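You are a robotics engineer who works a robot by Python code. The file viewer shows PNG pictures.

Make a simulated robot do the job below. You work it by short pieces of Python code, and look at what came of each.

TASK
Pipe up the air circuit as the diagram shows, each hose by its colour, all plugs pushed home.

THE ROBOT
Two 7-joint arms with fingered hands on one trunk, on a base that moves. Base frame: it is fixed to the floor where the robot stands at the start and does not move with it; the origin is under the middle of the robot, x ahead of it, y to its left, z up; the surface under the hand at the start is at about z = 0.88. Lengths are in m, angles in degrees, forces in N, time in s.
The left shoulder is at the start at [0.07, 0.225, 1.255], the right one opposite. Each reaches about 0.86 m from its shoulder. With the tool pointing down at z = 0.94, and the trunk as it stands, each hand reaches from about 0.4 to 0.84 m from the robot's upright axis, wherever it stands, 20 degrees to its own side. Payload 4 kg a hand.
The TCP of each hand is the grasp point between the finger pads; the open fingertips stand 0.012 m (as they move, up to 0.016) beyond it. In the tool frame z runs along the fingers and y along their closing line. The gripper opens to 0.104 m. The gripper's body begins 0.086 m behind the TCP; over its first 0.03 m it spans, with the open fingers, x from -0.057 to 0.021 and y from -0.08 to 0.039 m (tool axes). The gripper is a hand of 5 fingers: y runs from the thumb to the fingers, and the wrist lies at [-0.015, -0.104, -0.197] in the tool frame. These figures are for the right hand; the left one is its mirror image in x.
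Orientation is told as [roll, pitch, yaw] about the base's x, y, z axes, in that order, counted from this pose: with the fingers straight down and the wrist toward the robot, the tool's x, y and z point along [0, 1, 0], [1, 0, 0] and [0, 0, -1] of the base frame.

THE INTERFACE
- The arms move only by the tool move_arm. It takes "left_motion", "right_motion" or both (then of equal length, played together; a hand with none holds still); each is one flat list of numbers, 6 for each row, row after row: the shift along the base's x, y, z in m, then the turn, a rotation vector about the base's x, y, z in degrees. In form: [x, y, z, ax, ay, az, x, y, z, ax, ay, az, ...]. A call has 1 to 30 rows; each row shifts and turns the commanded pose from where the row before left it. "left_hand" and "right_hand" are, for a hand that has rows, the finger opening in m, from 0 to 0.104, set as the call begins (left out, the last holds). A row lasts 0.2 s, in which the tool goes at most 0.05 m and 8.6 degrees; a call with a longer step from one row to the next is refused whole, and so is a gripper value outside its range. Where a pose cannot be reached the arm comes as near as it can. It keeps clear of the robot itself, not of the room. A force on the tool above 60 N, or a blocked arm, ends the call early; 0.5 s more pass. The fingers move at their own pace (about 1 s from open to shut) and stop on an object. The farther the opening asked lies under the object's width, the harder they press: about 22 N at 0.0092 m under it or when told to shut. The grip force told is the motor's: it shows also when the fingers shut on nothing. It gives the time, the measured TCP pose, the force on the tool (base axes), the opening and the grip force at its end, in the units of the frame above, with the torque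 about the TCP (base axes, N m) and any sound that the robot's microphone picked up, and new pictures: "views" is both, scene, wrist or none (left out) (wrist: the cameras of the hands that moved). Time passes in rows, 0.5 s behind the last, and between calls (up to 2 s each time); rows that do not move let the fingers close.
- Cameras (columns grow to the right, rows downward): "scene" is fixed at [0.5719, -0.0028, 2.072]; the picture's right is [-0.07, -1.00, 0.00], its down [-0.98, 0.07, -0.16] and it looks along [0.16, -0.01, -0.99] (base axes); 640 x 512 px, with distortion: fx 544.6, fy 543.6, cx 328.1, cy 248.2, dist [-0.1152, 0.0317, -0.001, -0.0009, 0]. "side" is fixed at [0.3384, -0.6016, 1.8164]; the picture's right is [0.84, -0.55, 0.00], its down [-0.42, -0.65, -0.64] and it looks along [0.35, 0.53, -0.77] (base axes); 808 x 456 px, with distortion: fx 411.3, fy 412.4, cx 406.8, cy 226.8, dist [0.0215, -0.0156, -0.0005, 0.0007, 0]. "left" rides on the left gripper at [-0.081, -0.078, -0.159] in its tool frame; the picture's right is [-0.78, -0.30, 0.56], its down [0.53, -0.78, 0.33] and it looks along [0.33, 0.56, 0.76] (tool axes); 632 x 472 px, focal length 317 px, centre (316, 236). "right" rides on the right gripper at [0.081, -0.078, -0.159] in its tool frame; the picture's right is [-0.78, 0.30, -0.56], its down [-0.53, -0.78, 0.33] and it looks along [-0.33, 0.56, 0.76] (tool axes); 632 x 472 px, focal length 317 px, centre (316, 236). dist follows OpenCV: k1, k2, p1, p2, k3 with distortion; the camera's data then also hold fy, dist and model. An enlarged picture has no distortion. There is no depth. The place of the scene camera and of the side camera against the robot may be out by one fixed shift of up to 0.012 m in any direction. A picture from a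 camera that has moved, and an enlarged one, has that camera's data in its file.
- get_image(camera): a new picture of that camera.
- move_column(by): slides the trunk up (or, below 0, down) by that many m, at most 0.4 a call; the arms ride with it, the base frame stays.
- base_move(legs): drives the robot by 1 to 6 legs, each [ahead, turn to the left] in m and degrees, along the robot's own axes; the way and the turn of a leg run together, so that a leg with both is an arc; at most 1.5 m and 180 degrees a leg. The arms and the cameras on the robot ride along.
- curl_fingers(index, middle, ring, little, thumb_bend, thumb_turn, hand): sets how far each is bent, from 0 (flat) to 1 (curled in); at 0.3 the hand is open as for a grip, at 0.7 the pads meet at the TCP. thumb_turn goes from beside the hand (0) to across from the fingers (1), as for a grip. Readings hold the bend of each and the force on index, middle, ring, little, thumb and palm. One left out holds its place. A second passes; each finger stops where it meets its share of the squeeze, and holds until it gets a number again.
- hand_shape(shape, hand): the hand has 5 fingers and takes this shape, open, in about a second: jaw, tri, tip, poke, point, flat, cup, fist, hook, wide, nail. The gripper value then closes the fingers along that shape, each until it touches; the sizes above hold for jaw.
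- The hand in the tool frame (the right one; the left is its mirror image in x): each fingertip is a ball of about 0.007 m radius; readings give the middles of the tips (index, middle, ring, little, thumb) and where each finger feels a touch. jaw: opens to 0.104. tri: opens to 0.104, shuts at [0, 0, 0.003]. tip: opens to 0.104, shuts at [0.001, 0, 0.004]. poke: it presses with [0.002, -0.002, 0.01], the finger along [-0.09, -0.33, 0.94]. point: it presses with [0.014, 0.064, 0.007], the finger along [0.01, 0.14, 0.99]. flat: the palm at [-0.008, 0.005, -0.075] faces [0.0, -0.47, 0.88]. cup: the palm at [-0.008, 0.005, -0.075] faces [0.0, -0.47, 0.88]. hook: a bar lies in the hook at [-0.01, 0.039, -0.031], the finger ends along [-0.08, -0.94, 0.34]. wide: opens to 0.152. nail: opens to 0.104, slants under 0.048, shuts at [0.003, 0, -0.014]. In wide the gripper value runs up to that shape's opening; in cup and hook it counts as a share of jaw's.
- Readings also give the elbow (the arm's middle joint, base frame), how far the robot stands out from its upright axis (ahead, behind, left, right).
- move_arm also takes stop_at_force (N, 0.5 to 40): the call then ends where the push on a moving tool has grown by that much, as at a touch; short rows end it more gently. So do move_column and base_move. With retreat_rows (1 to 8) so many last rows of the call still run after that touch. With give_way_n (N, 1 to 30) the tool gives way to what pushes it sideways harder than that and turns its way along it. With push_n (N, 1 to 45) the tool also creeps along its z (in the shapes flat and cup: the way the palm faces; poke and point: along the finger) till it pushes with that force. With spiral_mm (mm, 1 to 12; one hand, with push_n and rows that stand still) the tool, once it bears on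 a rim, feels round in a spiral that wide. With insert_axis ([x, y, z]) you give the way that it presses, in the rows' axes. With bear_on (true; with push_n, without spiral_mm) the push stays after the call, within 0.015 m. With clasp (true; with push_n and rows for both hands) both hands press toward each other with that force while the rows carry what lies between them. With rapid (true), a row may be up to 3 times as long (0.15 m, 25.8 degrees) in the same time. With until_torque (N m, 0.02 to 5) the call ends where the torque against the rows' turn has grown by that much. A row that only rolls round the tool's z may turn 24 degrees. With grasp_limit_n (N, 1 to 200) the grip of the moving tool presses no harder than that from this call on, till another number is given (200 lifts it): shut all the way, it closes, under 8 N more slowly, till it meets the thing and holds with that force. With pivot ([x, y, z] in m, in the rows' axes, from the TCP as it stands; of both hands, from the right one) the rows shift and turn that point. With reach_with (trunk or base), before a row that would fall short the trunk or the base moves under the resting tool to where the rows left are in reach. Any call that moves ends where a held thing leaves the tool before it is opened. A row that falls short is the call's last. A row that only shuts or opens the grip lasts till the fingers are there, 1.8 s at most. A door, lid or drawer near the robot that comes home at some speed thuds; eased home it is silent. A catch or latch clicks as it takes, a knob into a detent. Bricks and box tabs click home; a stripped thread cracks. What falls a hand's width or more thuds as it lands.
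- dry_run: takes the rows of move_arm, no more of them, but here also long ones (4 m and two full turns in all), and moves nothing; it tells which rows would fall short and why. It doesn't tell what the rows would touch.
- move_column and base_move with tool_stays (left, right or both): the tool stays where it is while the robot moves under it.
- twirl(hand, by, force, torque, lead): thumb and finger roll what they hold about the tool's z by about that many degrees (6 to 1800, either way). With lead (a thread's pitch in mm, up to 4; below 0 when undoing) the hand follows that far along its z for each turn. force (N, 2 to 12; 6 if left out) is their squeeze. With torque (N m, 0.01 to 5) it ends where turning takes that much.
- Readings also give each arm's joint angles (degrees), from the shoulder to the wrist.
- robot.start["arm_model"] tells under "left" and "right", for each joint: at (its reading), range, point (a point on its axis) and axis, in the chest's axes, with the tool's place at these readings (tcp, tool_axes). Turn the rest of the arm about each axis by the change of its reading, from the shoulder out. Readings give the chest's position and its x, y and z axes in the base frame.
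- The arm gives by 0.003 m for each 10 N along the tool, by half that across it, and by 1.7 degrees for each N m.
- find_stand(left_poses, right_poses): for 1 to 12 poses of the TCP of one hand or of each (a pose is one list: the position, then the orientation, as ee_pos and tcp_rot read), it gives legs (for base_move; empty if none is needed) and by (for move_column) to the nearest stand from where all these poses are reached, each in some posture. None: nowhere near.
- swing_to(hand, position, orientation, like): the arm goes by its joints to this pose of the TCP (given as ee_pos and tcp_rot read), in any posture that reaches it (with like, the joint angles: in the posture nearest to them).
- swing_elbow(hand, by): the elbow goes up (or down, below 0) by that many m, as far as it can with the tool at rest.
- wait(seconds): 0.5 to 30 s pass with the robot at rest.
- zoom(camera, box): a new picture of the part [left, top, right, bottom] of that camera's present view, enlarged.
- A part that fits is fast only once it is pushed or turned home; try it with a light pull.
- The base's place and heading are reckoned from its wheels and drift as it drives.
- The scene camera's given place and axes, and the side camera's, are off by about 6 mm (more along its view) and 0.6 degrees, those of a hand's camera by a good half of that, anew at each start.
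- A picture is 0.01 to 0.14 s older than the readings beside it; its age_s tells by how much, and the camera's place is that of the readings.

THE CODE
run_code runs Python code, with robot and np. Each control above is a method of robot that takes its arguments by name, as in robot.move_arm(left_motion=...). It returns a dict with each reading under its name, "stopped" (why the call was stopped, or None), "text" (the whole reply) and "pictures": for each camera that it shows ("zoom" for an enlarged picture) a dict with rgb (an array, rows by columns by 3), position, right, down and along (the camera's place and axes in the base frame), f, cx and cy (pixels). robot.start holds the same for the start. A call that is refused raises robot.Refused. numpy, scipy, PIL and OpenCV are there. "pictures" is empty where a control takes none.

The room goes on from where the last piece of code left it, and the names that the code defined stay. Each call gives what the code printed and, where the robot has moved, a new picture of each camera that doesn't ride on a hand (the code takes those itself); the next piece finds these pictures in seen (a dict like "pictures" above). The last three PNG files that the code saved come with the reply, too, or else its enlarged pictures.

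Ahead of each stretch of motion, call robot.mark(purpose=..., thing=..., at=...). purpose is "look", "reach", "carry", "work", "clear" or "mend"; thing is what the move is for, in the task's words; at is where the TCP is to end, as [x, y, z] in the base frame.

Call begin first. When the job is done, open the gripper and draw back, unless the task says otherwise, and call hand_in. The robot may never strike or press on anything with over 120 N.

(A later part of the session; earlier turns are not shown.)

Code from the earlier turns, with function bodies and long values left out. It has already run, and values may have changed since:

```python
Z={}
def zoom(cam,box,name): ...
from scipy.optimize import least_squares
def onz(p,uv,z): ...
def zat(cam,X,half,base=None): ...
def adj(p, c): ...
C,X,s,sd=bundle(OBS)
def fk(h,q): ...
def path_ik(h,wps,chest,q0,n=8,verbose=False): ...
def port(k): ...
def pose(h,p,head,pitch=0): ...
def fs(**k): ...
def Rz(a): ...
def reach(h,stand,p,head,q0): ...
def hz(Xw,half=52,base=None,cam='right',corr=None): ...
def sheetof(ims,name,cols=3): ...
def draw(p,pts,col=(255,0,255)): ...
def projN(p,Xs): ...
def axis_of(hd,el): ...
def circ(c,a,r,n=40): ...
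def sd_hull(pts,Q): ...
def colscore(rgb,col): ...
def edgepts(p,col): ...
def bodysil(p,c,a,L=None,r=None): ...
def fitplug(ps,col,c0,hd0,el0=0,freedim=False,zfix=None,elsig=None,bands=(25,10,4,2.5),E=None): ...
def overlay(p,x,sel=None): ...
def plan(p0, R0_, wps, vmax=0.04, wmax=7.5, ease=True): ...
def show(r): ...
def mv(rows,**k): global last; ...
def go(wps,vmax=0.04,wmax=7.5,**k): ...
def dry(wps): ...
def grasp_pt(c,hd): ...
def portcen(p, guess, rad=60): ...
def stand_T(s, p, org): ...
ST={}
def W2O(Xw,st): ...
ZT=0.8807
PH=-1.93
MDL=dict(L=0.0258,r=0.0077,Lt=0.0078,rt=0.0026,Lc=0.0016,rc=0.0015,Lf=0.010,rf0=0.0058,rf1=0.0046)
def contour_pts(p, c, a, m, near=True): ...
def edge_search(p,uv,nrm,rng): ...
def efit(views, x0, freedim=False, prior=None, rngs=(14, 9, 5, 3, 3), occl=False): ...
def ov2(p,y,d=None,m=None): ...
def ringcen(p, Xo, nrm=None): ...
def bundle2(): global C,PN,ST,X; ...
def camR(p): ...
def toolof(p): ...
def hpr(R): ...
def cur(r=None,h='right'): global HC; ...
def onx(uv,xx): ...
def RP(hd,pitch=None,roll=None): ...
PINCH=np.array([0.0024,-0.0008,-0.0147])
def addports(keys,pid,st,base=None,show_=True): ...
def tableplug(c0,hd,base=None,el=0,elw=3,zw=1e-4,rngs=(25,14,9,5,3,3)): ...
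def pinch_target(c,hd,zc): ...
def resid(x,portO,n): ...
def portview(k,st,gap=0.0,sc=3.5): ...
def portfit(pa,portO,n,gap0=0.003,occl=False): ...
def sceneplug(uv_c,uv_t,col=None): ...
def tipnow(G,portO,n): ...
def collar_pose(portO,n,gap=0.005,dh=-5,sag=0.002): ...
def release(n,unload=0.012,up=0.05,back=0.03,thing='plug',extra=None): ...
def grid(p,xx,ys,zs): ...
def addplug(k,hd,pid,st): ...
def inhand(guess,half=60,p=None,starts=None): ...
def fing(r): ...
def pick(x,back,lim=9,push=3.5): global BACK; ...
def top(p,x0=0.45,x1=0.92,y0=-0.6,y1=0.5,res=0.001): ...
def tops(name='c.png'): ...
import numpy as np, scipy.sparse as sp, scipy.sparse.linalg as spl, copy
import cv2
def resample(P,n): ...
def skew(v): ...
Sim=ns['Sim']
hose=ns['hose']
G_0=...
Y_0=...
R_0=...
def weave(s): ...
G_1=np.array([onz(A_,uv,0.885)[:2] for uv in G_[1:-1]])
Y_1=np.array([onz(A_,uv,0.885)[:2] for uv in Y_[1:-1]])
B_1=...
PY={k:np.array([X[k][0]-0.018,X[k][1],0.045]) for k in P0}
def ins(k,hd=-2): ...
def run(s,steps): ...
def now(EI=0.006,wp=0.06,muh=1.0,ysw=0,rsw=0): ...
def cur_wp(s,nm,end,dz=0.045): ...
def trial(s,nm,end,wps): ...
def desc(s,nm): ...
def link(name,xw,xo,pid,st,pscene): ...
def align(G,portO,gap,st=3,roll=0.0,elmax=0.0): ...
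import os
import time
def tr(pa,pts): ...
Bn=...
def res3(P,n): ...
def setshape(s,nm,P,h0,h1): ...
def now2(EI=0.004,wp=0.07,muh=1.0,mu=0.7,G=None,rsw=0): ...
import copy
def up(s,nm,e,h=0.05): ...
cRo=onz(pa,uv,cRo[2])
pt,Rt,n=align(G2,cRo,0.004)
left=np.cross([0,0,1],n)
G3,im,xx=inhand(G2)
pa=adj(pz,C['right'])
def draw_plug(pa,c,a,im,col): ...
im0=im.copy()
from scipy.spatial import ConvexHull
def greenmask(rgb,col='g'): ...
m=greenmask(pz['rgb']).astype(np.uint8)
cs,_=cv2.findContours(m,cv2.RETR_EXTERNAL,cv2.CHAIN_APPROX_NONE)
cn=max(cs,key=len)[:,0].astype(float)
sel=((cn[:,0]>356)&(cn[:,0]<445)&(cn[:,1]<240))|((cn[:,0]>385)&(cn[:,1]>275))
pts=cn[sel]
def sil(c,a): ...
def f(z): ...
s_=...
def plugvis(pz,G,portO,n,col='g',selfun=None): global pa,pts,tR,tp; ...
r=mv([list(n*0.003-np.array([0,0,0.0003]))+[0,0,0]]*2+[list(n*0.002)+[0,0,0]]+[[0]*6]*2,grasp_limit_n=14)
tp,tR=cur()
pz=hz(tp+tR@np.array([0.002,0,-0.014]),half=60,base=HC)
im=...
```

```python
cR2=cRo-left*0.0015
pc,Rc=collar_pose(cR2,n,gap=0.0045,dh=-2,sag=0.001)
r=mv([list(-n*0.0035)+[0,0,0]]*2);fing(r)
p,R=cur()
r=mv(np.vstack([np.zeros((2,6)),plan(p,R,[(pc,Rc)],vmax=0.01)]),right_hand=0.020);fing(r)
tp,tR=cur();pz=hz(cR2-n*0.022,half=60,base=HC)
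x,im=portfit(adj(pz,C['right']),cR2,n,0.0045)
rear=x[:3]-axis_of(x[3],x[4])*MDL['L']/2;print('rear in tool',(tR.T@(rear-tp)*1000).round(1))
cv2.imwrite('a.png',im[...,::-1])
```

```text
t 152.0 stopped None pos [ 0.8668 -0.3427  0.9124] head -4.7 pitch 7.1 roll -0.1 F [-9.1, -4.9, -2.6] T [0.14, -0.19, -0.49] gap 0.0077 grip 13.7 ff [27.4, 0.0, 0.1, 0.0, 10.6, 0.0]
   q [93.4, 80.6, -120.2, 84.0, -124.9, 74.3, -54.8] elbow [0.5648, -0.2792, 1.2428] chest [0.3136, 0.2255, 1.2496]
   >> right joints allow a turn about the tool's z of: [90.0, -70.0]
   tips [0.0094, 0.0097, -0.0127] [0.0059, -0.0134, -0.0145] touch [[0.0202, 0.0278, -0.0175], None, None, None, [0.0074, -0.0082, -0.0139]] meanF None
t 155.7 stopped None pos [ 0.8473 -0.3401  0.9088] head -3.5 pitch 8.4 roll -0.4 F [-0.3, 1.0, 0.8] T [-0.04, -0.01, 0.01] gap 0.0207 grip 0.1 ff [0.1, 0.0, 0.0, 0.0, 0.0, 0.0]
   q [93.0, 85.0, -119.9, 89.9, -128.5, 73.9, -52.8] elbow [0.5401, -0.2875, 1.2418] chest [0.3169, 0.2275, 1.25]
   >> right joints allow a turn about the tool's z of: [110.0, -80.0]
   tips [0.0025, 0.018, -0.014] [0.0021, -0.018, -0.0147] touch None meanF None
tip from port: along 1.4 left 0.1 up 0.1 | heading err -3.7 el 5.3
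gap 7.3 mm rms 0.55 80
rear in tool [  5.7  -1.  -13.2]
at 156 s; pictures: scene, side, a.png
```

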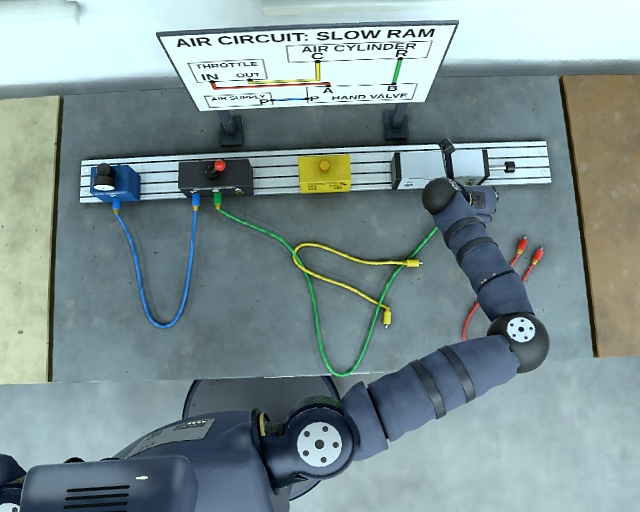

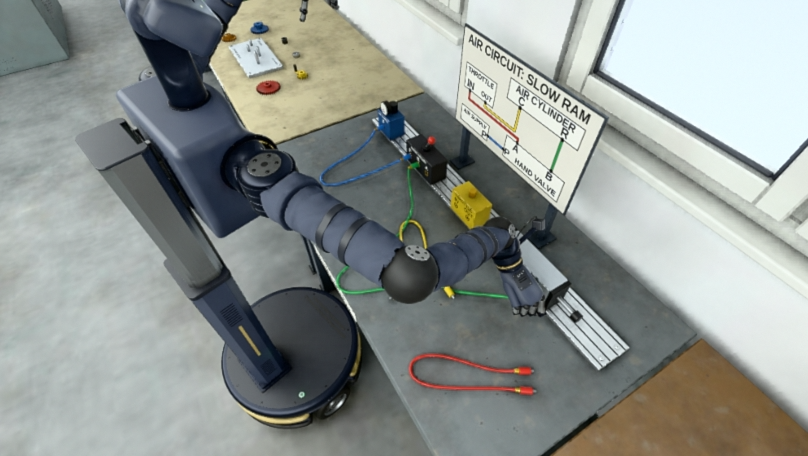

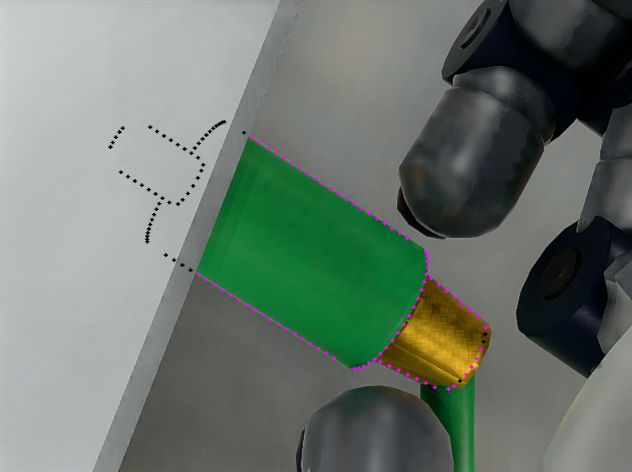

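```python
dv=tR@(tR.T@(rear-tp)-np.array([0.0088,-0.0010,-0.0142]));print(dv*1000)
r=mv([list(dv)+[0,0,0],[0]*6])
r=mv([[0]*6]*5,right_hand=0.0,grasp_limit_n=9);fing(r)
tp,tR=cur();pz=hz(cR2-n*0.022,half=60,base=HC)
x,im=portfit(adj(pz,C['right']),cR2,n,0.006)
rear=x[:3]-axis_of(x[3],x[4])*MDL['L']/2;print('rear in tool',(tR.T@(rear-tp)*1000).round(1))
cv2.imwrite('a.png',im[...,::-1])
```

```text
[-2.8798  0.1595 -1.4792]
t 156.4 stopped None pos [ 0.8446 -0.3383  0.9061] head -3.5 pitch 8.4 roll -0.4 F [0.7, -1.0, 0.7] T [0.01, 0.02, -0.04] gap 0.0207 grip 0.1 ff [0.0, 0.0, 0.1, 0.0, 0.0, 0.0]
   q [92.8, 85.2, -120.0, 90.4, -128.8, 73.7, -52.4] elbow [0.5372, -0.29, 1.2413] chest [0.3169, 0.2274, 1.25]
   >> right joints allow a turn about the tool's z of: [110.0, -80.0]
t 159.6 stopped None pos [ 0.8437 -0.3393  0.9051] head -3.6 pitch 8.4 roll -0.4 F [-0.3, 0.2, 0.1] T [0.03, 0.0, 0.01] gap 0.0082 grip 9.4 ff [4.9, 0.1, 0.1, 0.0, 2.1, 0.0]
   q [92.7, 85.3, -120.0, 90.4, -128.8, 73.7, -52.4] elbow [0.5372, -0.29, 1.2413] chest [0.3167, 0.2275, 1.25]
   >> right joints allow a turn about the tool's z of: [110.0, -80.0]
   tips [0.004, 0.0101, -0.0145] [0.0031, -0.0093, -0.0153] touch [[0.0034, 0.0059, -0.0161], None, None, None, [0.004, -0.0045, -0.0164]] meanF [-0.22, 0.06, 0.05]
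tip from port: along 2.5 left -0.4 up -0.3 | heading err -0.5 el 1.2
gap 6.2 mm rms 0.70 90
rear in tool [  9.4   0.8 -17.3]
at 160 s; pictures: scene, side, a.png
```

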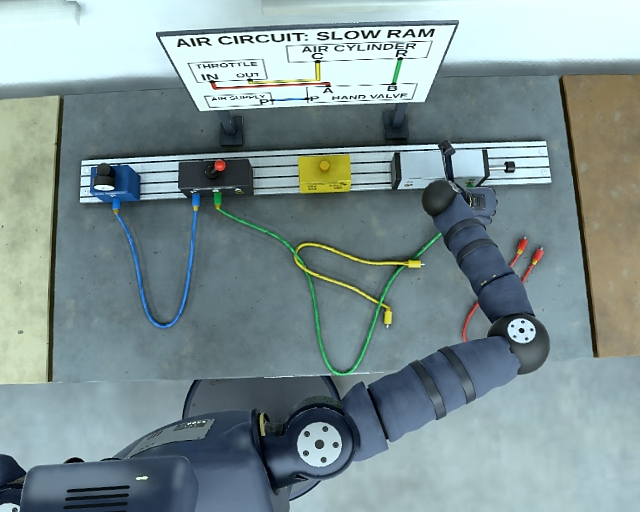

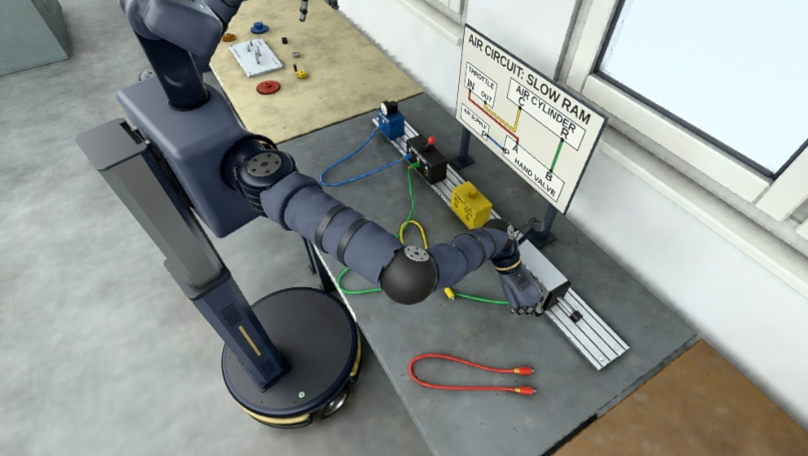

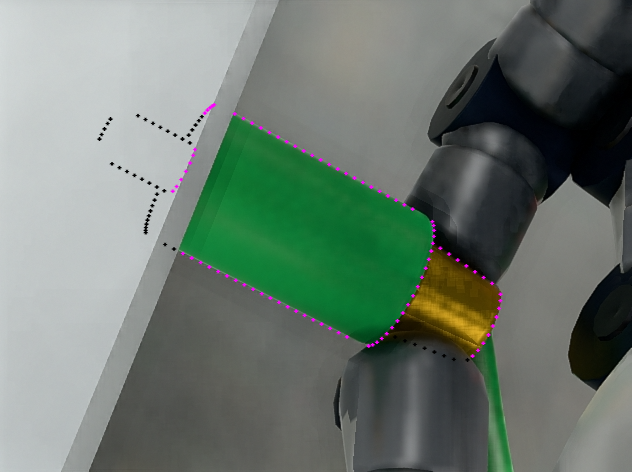

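```python
step=n*0.003+left*0.0005+np.array([0,0,0.0002])
r=mv([list(step)+[0,0,0]]*5,stop_at_force=20,grasp_limit_n=10);fing(r)
tp,tR=cur();pz=hz(cR2-n*0.022,half=60,base=HC)
x,im=portfit(adj(pz,C['right']),cR2,n,0.003)
rear=x[:3]-axis_of(x[3],x[4])*MDL['L']/2;print('rear in tool',(tR.T@(rear-tp)*1000).round(1))
cv2.imwrite('a.png',im[...,::-1])
```

```text
t 161.1 stopped None pos [ 0.8528 -0.3394  0.9079] head -4.0 pitch 8.2 roll -0.3 F [-13.9, -1.8, -2.4] T [0.04, -0.22, -0.11] gap 0.0062 grip 10.2 ff [13.3, 0.1, 0.0, 0.0, 4.7, 0.1]
   q [92.2, 83.1, -119.6, 87.9, -127.5, 73.8, -52.6] elbow [0.5496, -0.2879, 1.2411] chest [0.313, 0.227, 1.2492]
   >> right joints allow a turn about the tool's z of: [100.0, -70.0]
   >> heard: snap
   tips [0.0031, 0.0114, -0.013] [0.0023, -0.0091, -0.0161] touch [[0.0054, 0.0082, -0.0144], None, None, None, [0.004, -0.0044, -0.017]] meanF None
tip from port: along 7.6 left 0.3 up -0.3 | heading err 0.1 el 0.2
gap 1.2 mm rms 0.55 55
rear in tool [  6.3   2.  -17.2]
at 161 s; pictures: scene, side, a.png
```

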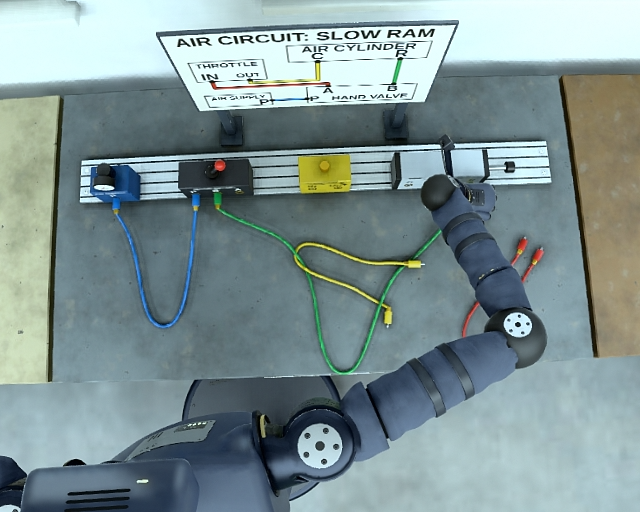

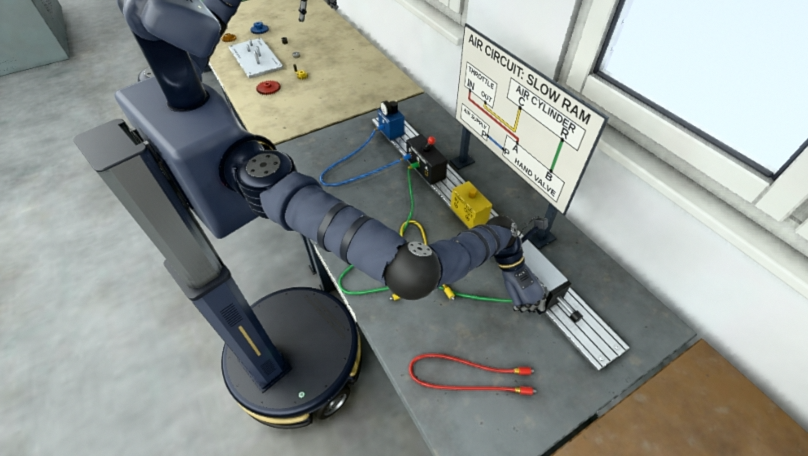

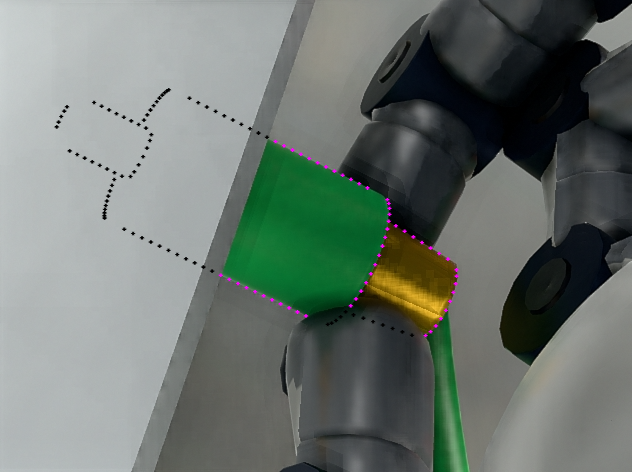

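```python
p=zoom('scene',[275,220,455,385],'b')
p2=zoom('scene',[370,240,440,296],'b2');p3=zoom('scene',[355,285,425,341],'b3');p4=zoom('scene',[270,228,340,284],'b4')
sheetof([Z[k]['rgb'] for k in('b','b2','b3','b4')],'a.png',2)
os.remove('b2.png');os.remove('b3.png');os.remove('b4.png');os.remove('b.png')
p5=zoom('side',[330,200,520,320],'c')
```

```text
at 161 s; pictures: a.png, c.png
```

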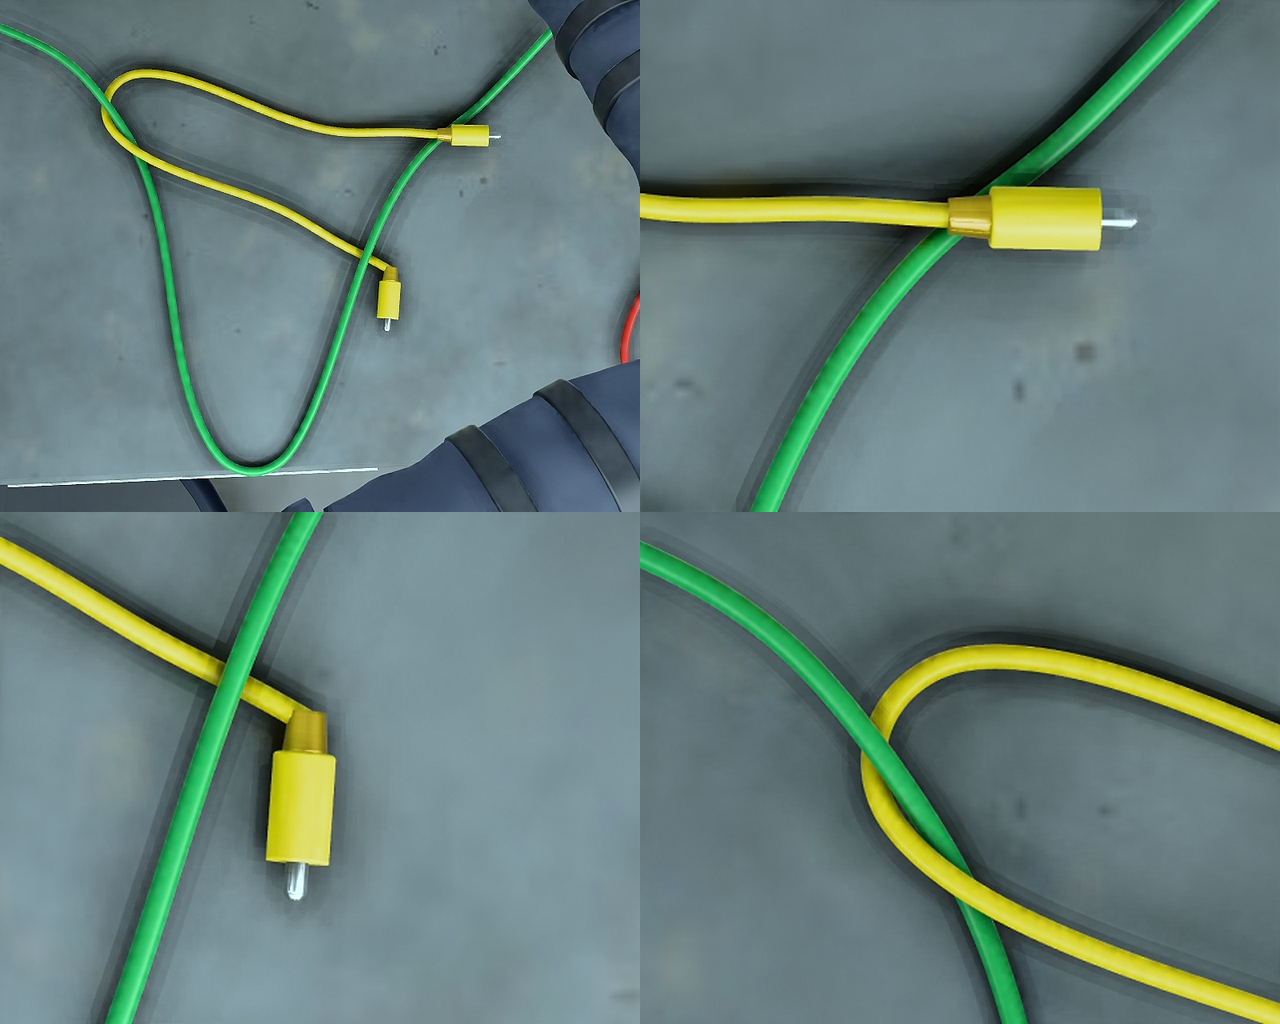

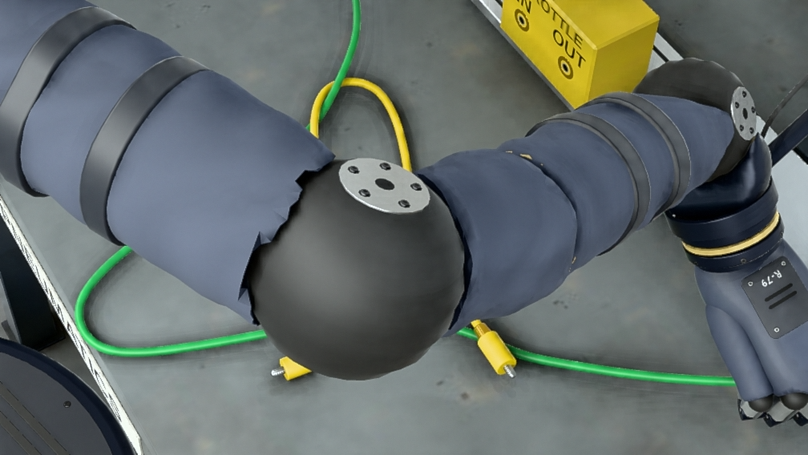

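```python
pb=adj(Z['b'],C['scene'])
g0=PY['vB']+[-0.018,0.0006,0];g9=PY['cR']+[-0.018,0.0006,0]
Gn=np.vstack([g0,tr(pb,[(0,28,.022),(50,50,.016),(103,98,.011),(137,155,.0033),(158,220),(170,300),(183,380),(210,445),(255,470),(300,435),(335,350),(355,290,.008),(368,250,.011),(385,205,.006),(410,168),(445,133),(500,85,.006),(550,37,.015)]),g9])
Yn=tr(pb,[(385,268,.006),(365,255),(320,230),(270,203),(200,177,.007),(140,155,.011),(112,130,.006),(106,103),(125,78),(160,74),(220,92),(280,118),(340,132,.006),(400,131,.009),(437,133,.012)])
def soft(s,nm,f=0.04):
    for e in(0,1):
        j=np.nonzero((s.J==s.plugseg(nm,e)).any(1))[0][0]
        if s.kb[j]>1e-4: s.kb[j]*=f
def now3(EI=0.004,wp=0.07,muh=1.0,mu=0.7,G=None,Y=None,rsw=0):
    s=Sim({'g':(hose(G_0 if G is None else G,48),0),'y':(hose(Y_0 if Y is None else Y,25),0),'r':(hose(R_0,26),rsw),'b':(hose(B_1,28),1)},EI=EI,wp=wp,muh=muh,mu=mu)
    for nm in 'gyrb': soft(s,nm)
    L=[setshape(s,'g',Gn,-2,-2),setshape(s,'y',Yn,178,-93),setshape(s,'b',Bn,-2,-2)]
    s.grab('b',0);s.grab('b',1);s.grab('g',0);s.grab('g',1);s.settle();return s,L
ims=[];t0=time.time()
for par in (dict(),dict(mu=1.0,muh=1.5,EI=0.003,G=G_1,Y=Y_1)):
    s0,L=now3(**par);print(L,desc(s0,'y'));ims.append(s0.draw())
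    for k1,k2,mid in (('tO','cC',(0.76,-0.12,0.05)),('tO','cC',(0.74,-0.04,0.05)),('cC','tO',(0.76,-0.21,0.05))):
        s=copy.deepcopy(s0);w=up(s,'y',1,0.04);m1=trial(s,'y',1,w+[(mid,-40)]+ins(k1));ims.append(s.draw());d1=desc(s,'y')
        w=up(s,'y',0,0.04);m2=trial(s,'y',0,w+[((0.72,(w[0][0][1]+PY[k2][1])/2,0.06),w[0][1]/2)]+ins(k2));ims.append(s.draw())
        print(k1,m1,d1,round(time.time()-t0))
    ims.append(ims[0]*0)
sheetof([cv2.resize(i,None,fx=0.8,fy=0.8,interpolation=cv2.INTER_AREA) for i in ims],'a.png',4)
```

```text
[(np.float64(0.9791012222662325), np.float64(0.9826892763746647)), (np.float64(0.4985708808027671), np.float64(0.502659411001922)), (np.float64(0.5577731661831412), np.float64(0.551168999165015))] y0(0.60,-0.14,z7) 169 y1(0.71,-0.21,z21) -98
tO [(1, 0), (5, -4), (6, -6), (6, -3)] y0(0.61,-0.14,z7) 166 y1(0.87,-0.06,z45) -2 16
tO [(1, 0), (4, -3), (7, -7), (7, -4)] y0(0.69,-0.12,z7) 142 y1(0.87,-0.06,z45) -1 34
cC [(1, 0), (6, -6), (10, -10), (11, -8)] y0(0.59,-0.15,z7) 160 y1(0.87,-0.21,z45) -1 57
[(np.float64(0.9791012222662325), np.float64(0.9785150565175249)), (np.float64(0.4985708808027671), np.float64(0.49490521748776395)), (np.float64(0.5577731661831412), np.float64(0.551168999165015))] y0(0.60,-0.14,z7) 174 y1(0.71,-0.20,z16) -96
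tO [(1, 0), (5, -4), (6, -6), (6, -3)] y0(0.62,-0.13,z7) -168 y1(0.87,-0.06,z45) -2 79
tO [(1, 0), (11, -9), (11, -6), (7, -3)] y0(0.63,-0.13,z7) -160 y1(0.87,-0.06,z45) -2 108
cC [(1, 0), (5, -4), (8, -8), (8, -6)] y0(0.60,-0.14,z7) 168 y1(0.87,-0.21,z45) -1 130
at 161 s; pictures: a.png
```

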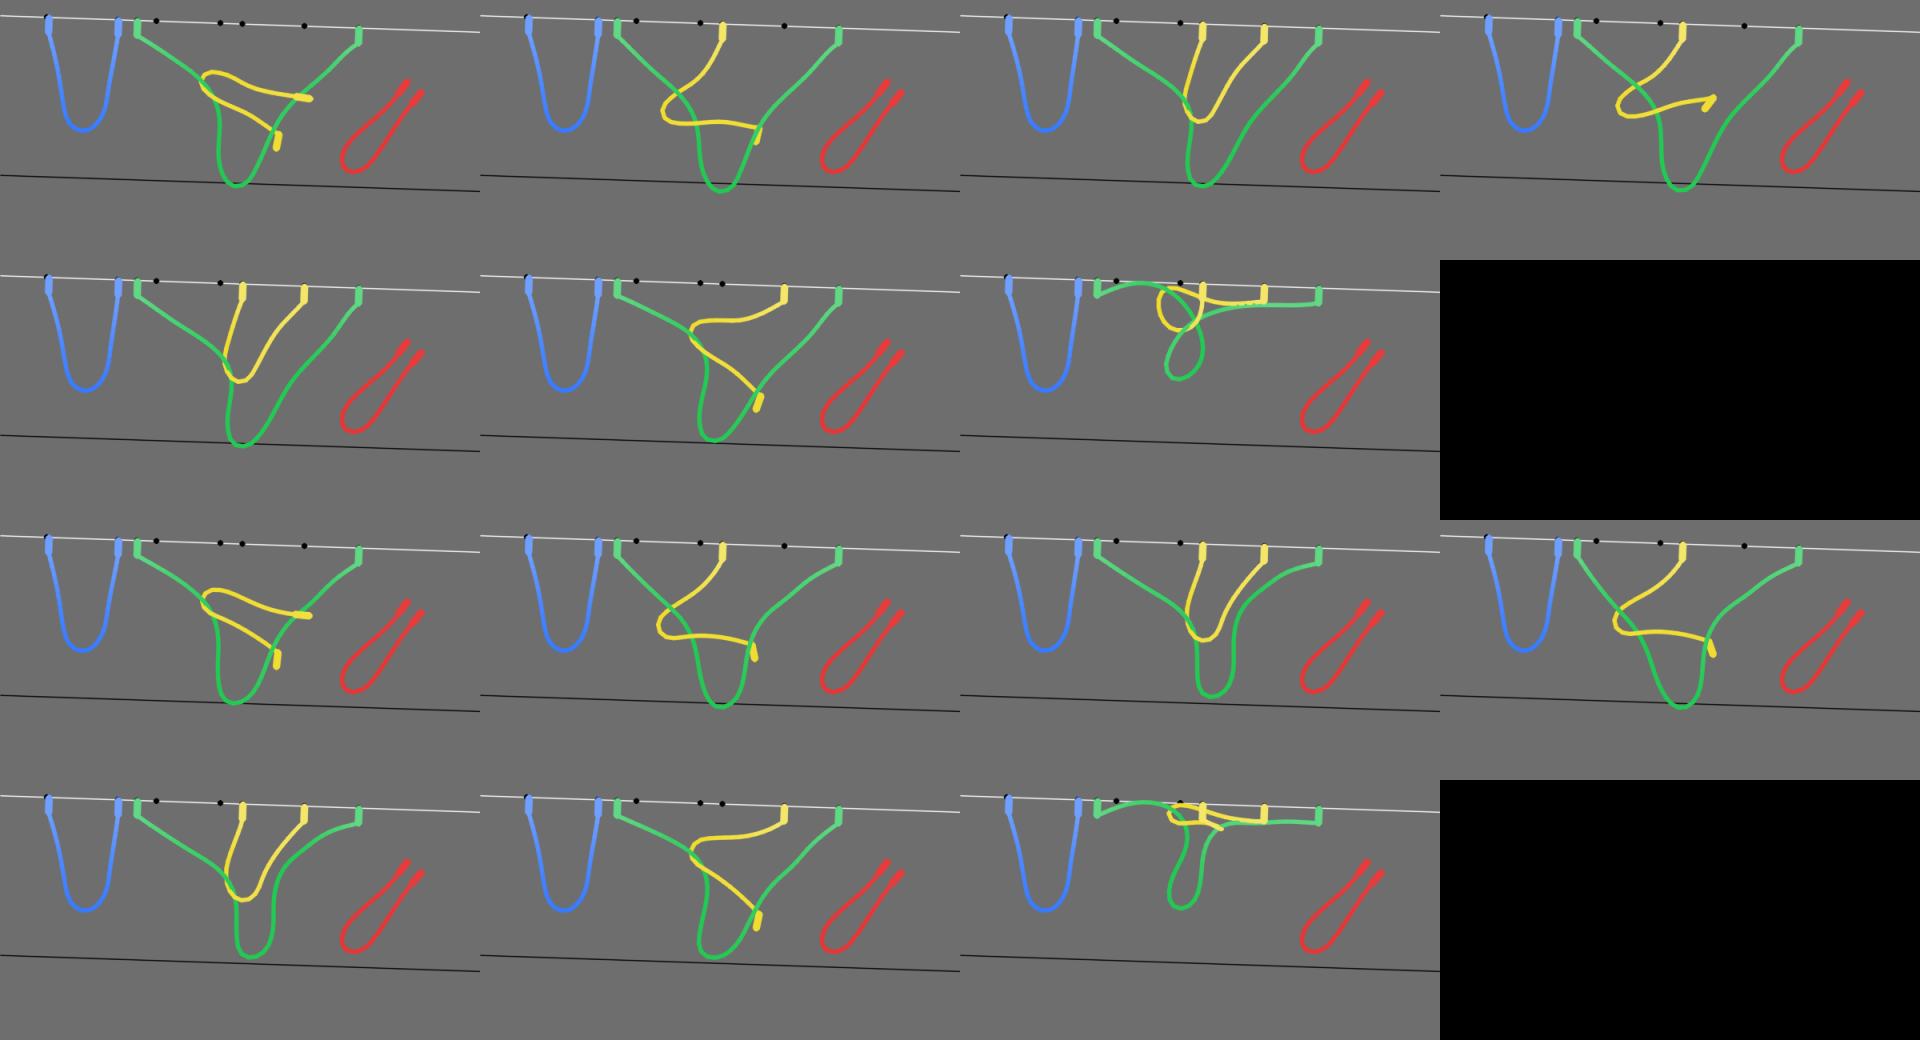

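```python
from multiprocessing import cpu_count
print(cpu_count())
def clear(s,nm,e,others):
    c,hd,el=s.plugpose(nm,e);out=[]
    for o in others:
        P=s.x[s.nid[o]];P=np.vstack([P[:-1]+(P[1:]-P[:-1])*t for t in(0,.25,.5,.75)]);dd=np.linalg.norm(P[:,:2]-c[:2],axis=1);j=dd.argmin()
        out.append('%s %.0f mm dy %.0f'%(o,dd[j]*1000,(P[j,1]-c[1])*1000))
    return ' '.join(out)
pars=[dict(),dict(mu=1.0,muh=1.5,EI=0.003,G=G_1,Y=Y_1),dict(mu=1.0,muh=1.0,EI=0.005,G=G_0,Y=Y_0)]
S0=[now3(**p_)[0] for p_ in pars]
P3={'a':[((0.74,-0.04,0.05),-70),((0.77,-0.02,0.05),-30)],
'b':[((0.74,0.0,0.05),-70),((0.77,0.0,0.05),-30)],
'c':[((0.78,-0.08,0.05),-70),((0.80,0.02,0.05),-30)],
'd':[((0.74,-0.08,0.12),-70),((0.77,0.0,0.12),-30)]}
ims=[];t0=time.time()
for s0 in S0:
    for k,w in P3.items():
        s=copy.deepcopy(s0);s.move('y',1,up(s,'y',1,0.04)+w+ins('tO'));ims.append(s.draw());print(k,desc(s,'y')[:24],clear(s,'y',0,'g'),round(time.time()-t0))
sheetof([cv2.resize(i,None,fx=0.8,fy=0.8,interpolation=cv2.INTER_AREA) for i in ims],'a.png',4)
```

```text
2
a y0(0.70,-0.12,z7) 141 y1 g 67 mm dy -53 10
b y0(0.72,-0.11,z7) 136 y1 g 91 mm dy -71 20
c y0(0.62,-0.15,z7) 143 y1 g 7 mm dy 5 29
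d y0(0.68,-0.12,z7) 152 y1 g 51 mm dy -43 41
a y0(0.63,-0.13,z7) -167 y g 11 mm dy 11 52
b y0(0.64,-0.12,z7) -170 y g 9 mm dy 9 66
c y0(0.62,-0.14,z7) 179 y1 g 11 mm dy 10 78
d y0(0.62,-0.13,z7) -167 y g 16 mm dy 15 90
a y0(0.69,-0.11,z7) 140 y1 g 72 mm dy -58 101
b y0(0.72,-0.10,z7) 131 y1 g 96 mm dy -78 112
c y0(0.63,-0.14,z7) 151 y1 g 2 mm dy -1 122
d y0(0.66,-0.12,z7) 169 y1 g 41 mm dy -35 135
at 161 s; pictures: a.png
```

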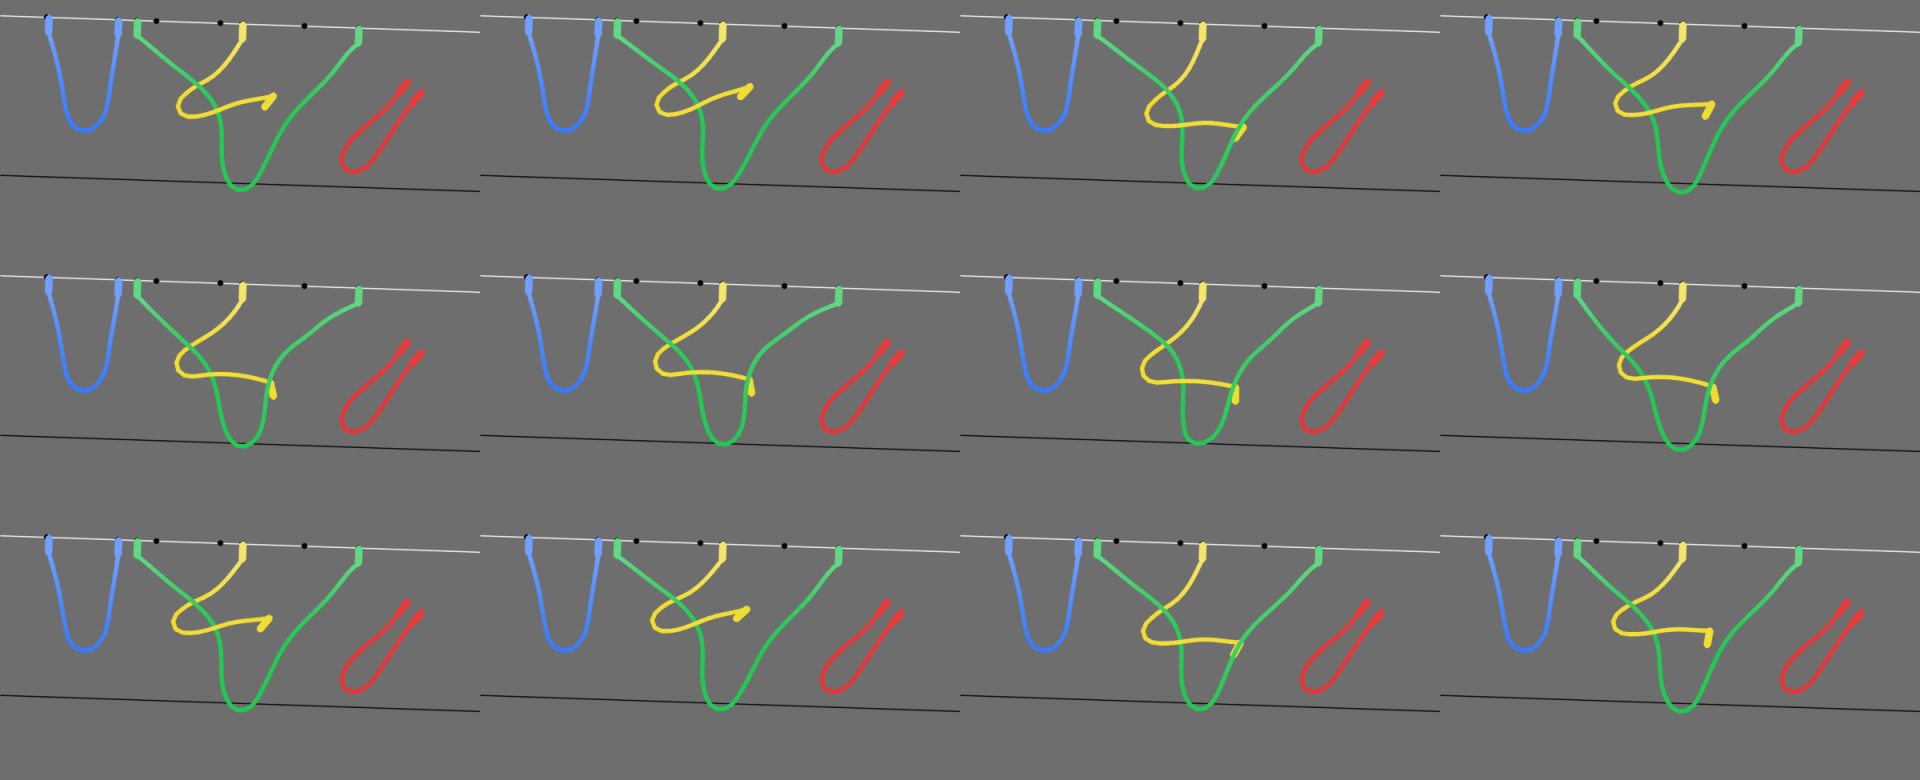

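```python
c0=onz(pb,(470,135),ZT+0.010)
p1=adj(zat('scene',c0,54),C['scene']);p2=adj(zat('side',c0,68),C['side'])
best=None
for el in(-5,-12):
    x,e,dat=efit([(p1,0),(p2,0)],list(c0)+[-95,el],prior=lambda z:np.array([(z[2]-ZT-0.01)/0.005]),rngs=(10,6,4,2.5))
    print(x,e,[d_[2].sum() for d_ in dat])
xy2=x
sheetof([ov2(p1,x,dat[0]),ov2(p2,x,dat[1])],'a.png',2)
print(x[2]-ZT)
```

```text
[  0.7119  -0.2103   0.8959 -96.8325   7.1743] 0.518735270736496 [np.int64(134), np.int64(136)]
[  0.7119  -0.2103   0.8959 -96.8179   7.0145] 0.523394369628629 [np.int64(134), np.int64(136)]
0.015164219488931763
at 161 s; pictures: a.png
```

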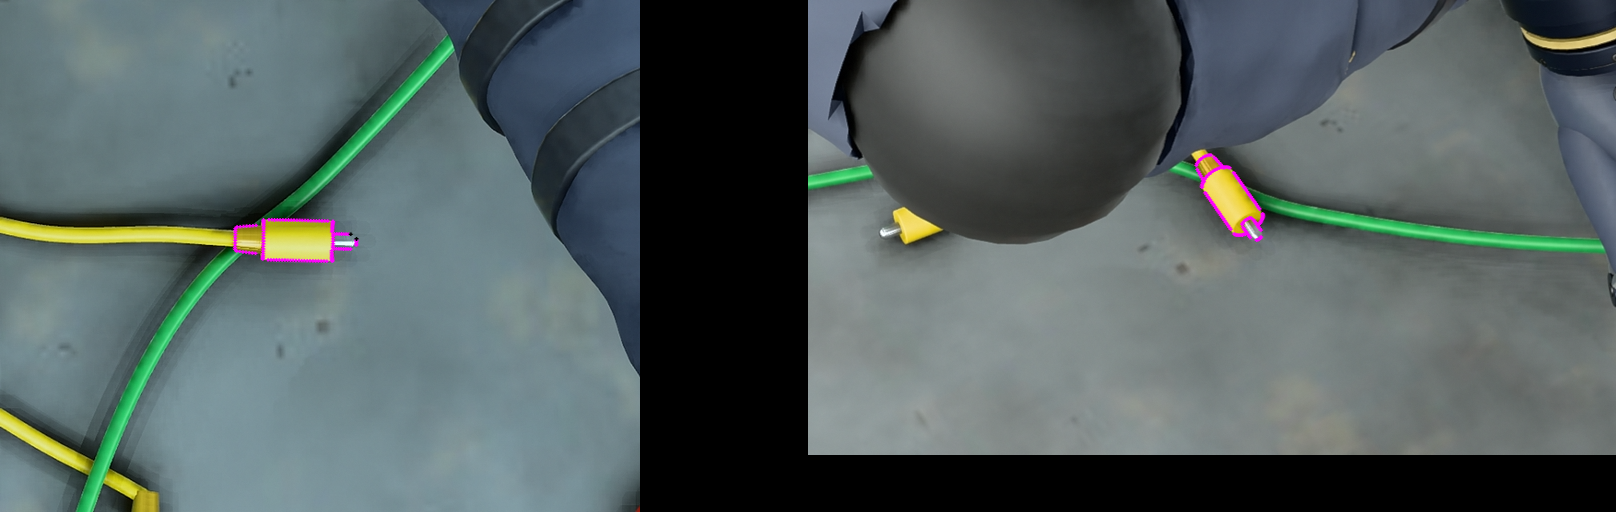

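```python
def airtarget(x,back,dz=0.0,pitch=8,roll=0):
    R=RP(x[3],pitch+x[4],roll);return x[:3]-back*axis_of(x[3],x[4])+[0,0,dz]-R@PINCH,R
yO=np.concatenate([W2O(xy2[:3],3),[xy2[3]-np.degrees(ST[3][2]),xy2[4]]])
pt,Rt=airtarget(yO,0.003,0.028)
p,R=cur()
dry([(p-n*0.035+[0,0.005,0.05],RP(-10)),(np.array([0.76,-0.27,0.965]),RP(-55,12)),(pt,Rt),(pt-[0,0,0.028],Rt)])
r=release(n,0.007,thing='green plug in cylinder port R',extra=[(p-n*0.035+[0,0.005,0.05],RP(-10))])
robot.mark(purpose='reach',thing='first yellow plug',at=[float(v) for v in pt-[0,0,0.028]])
r=go([(np.array([0.755,-0.26,0.96]),RP(-60,12)),(pt,Rt)],vmax=0.04)
cur()
ph=adj(hz(yO[:3],base=HC),C['right'])
x,e,dat=efit([(ph,0)],list(yO),prior=lambda z:np.array([(z[2]-yO[2])/0.0005,(z[4]-yO[4])/1.0]),rngs=(25,14,9,5,3,3));print(x,e,dat[0][2].sum(),yO)
a,b=portview('cR',3,0.0,2.0)
sheetof([ov2(ph,x,dat[0]),a,b],'a.png',3)
```

```text
every row is in reach
right fingertips at the last pose, as now bent (base frame): [[0.713, -0.2, 0.895], [0.729, -0.178, 0.936], [0.732, -0.161, 0.939], [0.735, -0.149, 0.941], [0.733, -0.201, 0.898]]
t 162.2 stopped None pos [ 0.8511 -0.3376  0.9076] head -3.5 pitch 8.3 roll -0.3 F [-3.2, -2.0, -1.7] T [0.06, -0.03, -0.05] gap 0.0059 grip 10.4 ff [9.3, 0.0, 0.0, 0.0, 3.9, 0.0]
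   q [92.2, 84.1, -119.3, 89.1, -128.1, 73.8, -52.6] elbow [0.5424, -0.2878, 1.2414] chest [0.3166, 0.2271, 1.2494]
   >> right joints allow a turn about the tool's z of: [110.0, -80.0]
t 165.2 stopped None pos [ 0.8201 -0.3309  0.9591] head -9.8 pitch 8.4 roll -0.3 F [-0.4, 0.2, 0.1] T [0.03, 0.01, 0.03] gap 0.0261 grip 0.1 ff [0.0, 0.0, 0.0, 0.0, 0.1, 0.1]
   q [96.5, 90.8, -113.4, 98.2, -128.1, 87.4, -52.0] elbow [0.5108, -0.2992, 1.2415] chest [0.3154, 0.2275, 1.2501]
   >> right joints allow a turn about the tool's z of: [250.0, -90.0]
t 168.3 stopped None pos [ 0.7174 -0.204   0.9078] head -96.7 pitch 14.8 roll 0.2 F [-0.6, 0.3, 0.6] T [-0.02, -0.02, -0.01] gap 0.0261 grip 0.0 ff [0.1, 0.1, 0.0, 0.0, 0.0, 0.1]
   q [83.5, 76.8, -110.9, 94.5, -82.3, 101.0, 40.2] elbow [0.583, -0.2735, 1.2351] chest [0.3168, 0.2275, 1.2524]
   >> right joints allow a turn about the tool's z of: [140.0, -140.0]
[  0.7154  -0.2041   0.8937 -96.0176   3.5357] 0.7401854727549216 114 [  0.715   -0.2048   0.8959 -96.9283   7.0145]
at 168 s; pictures: scene, side, a.png
```

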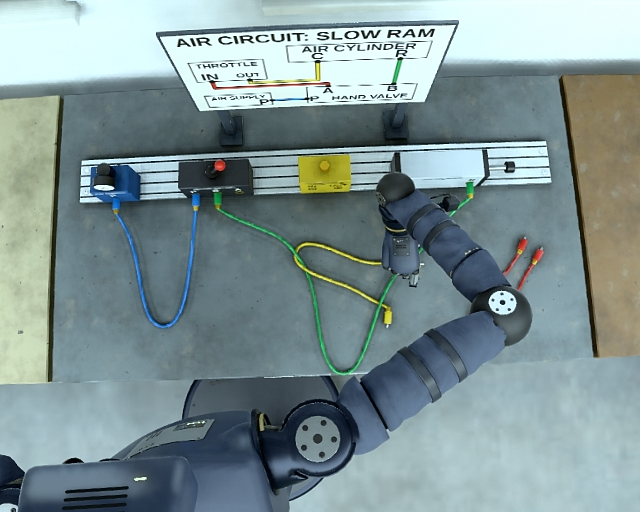

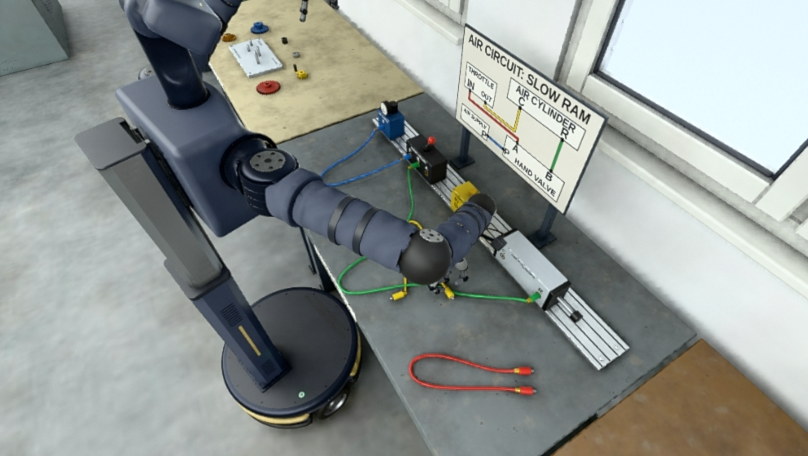

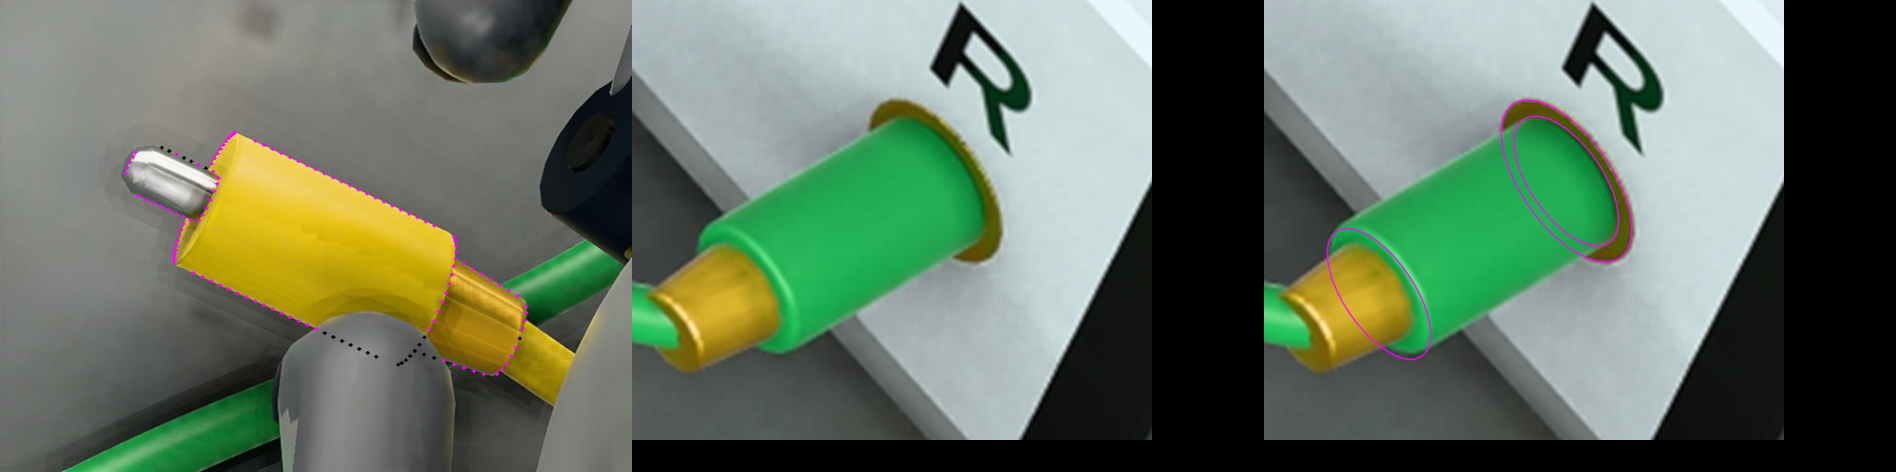

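```python
def toO(p,st=3):
    q=dict(p);Rm=Rz(-np.degrees(ST[st][2]));q['position']=W2O(p['position'],st)
    for k in('right','down','along'): q[k]=Rm@np.asarray(p[k])
    return q
p2=toO(adj(zat('side',xy2[:3],68),C['side']))
x2,e,dat=efit([(p2,0)],list(x),prior=lambda z:np.array([(z[2]-yO[2])/0.0002]),rngs=(10,6,4,2.5));print('side only',x2,e,dat[0][2].sum())
x3,e,dat=efit([(ph,0),(p2,0)],list(x),prior=lambda z:np.array([(z[2]-yO[2])/0.01]),rngs=(10,6,4,2.5));print('both',x3,e,[d_[2].sum() for d_ in dat])
sheetof([ov2(ph,x3,dat[0]),ov2(p2,x3,dat[1])],'a.png',2)
```

```text
side only [  0.7145  -0.2039   0.8959 -96.351    4.3524] 0.5034737406390546 124
both [  0.7154  -0.204    0.8936 -96.1588   3.1477] 0.6255987996575364 [np.int64(112), np.int64(127)]
at 168 s; pictures: a.png
```

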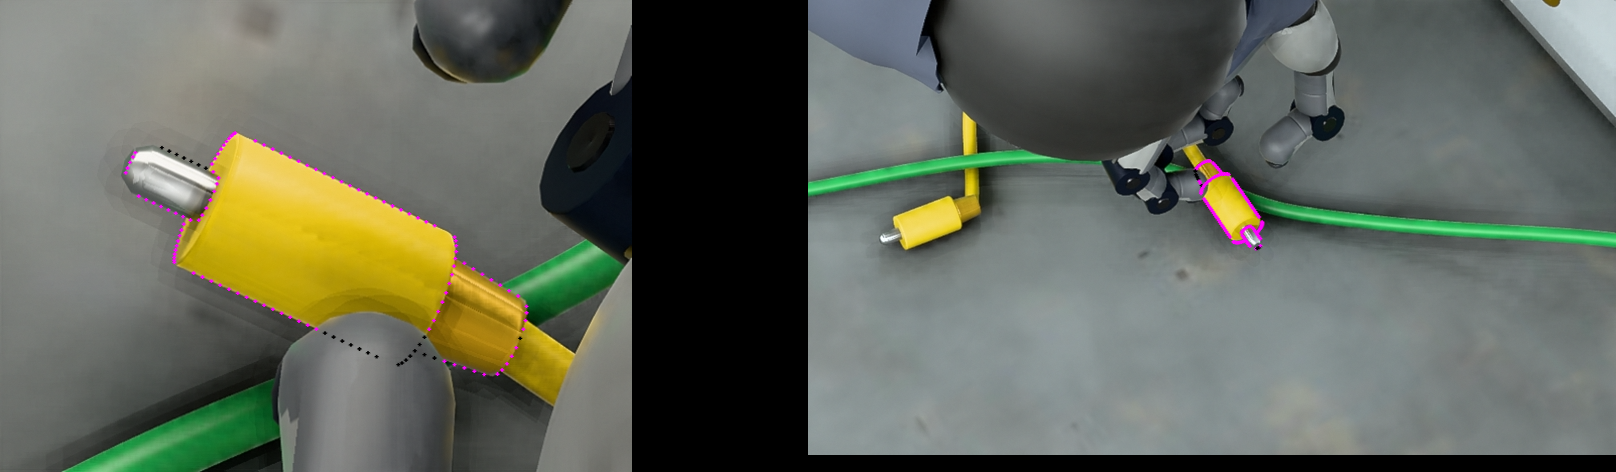

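```python
pt,Rt=airtarget(x3,0.004,0.0005,pitch=9)
r=go([(pt,Rt)],vmax=0.012);fing(r)
tp,tR=cur();print((tp-pt)*1000,'plug in tool',(tR.T@(x3[:3]-tp)*1000).round(1))
pz=hz(x3[:3],half=60,base=HC);ph=adj(pz,C['right']);p2=toO(adj(zat('side',xy2[:3],68),C['side']))
im=np.ascontiguousarray(pz['rgb'].astype(np.uint8)).copy();draw_plug(ph,x3[:3],axis_of(*x3[3:]),im,(255,0,255))
sheetof([im,p2['rgb']],'a.png',2)
```

```text
t 169.4 stopped None pos [ 0.7148 -0.2035  0.8814] head -96.6 pitch 12.3 roll -0.1 F [1.2, 0.1, 0.2] T [0.02, 0.02, -0.02] gap 0.0261 grip 0.0 ff [0.0, 0.1, 0.1, 0.0, 0.0, 0.0]
   q [80.4, 76.2, -111.3, 92.6, -81.8, 96.3, 37.1] elbow [0.5829, -0.269, 1.2294] chest [0.3169, 0.2275, 1.2524]
   >> right joints allow a turn about the tool's z of: [130.0, -140.0]
   tips [0.0032, 0.0198, -0.0143] [0.0025, -0.0212, -0.0153] touch None meanF None
[-0.79   -2.0105  2.511 ] plug in tool [  3.7  -1.4 -11.6]
at 169 s; pictures: scene, side, a.png
```

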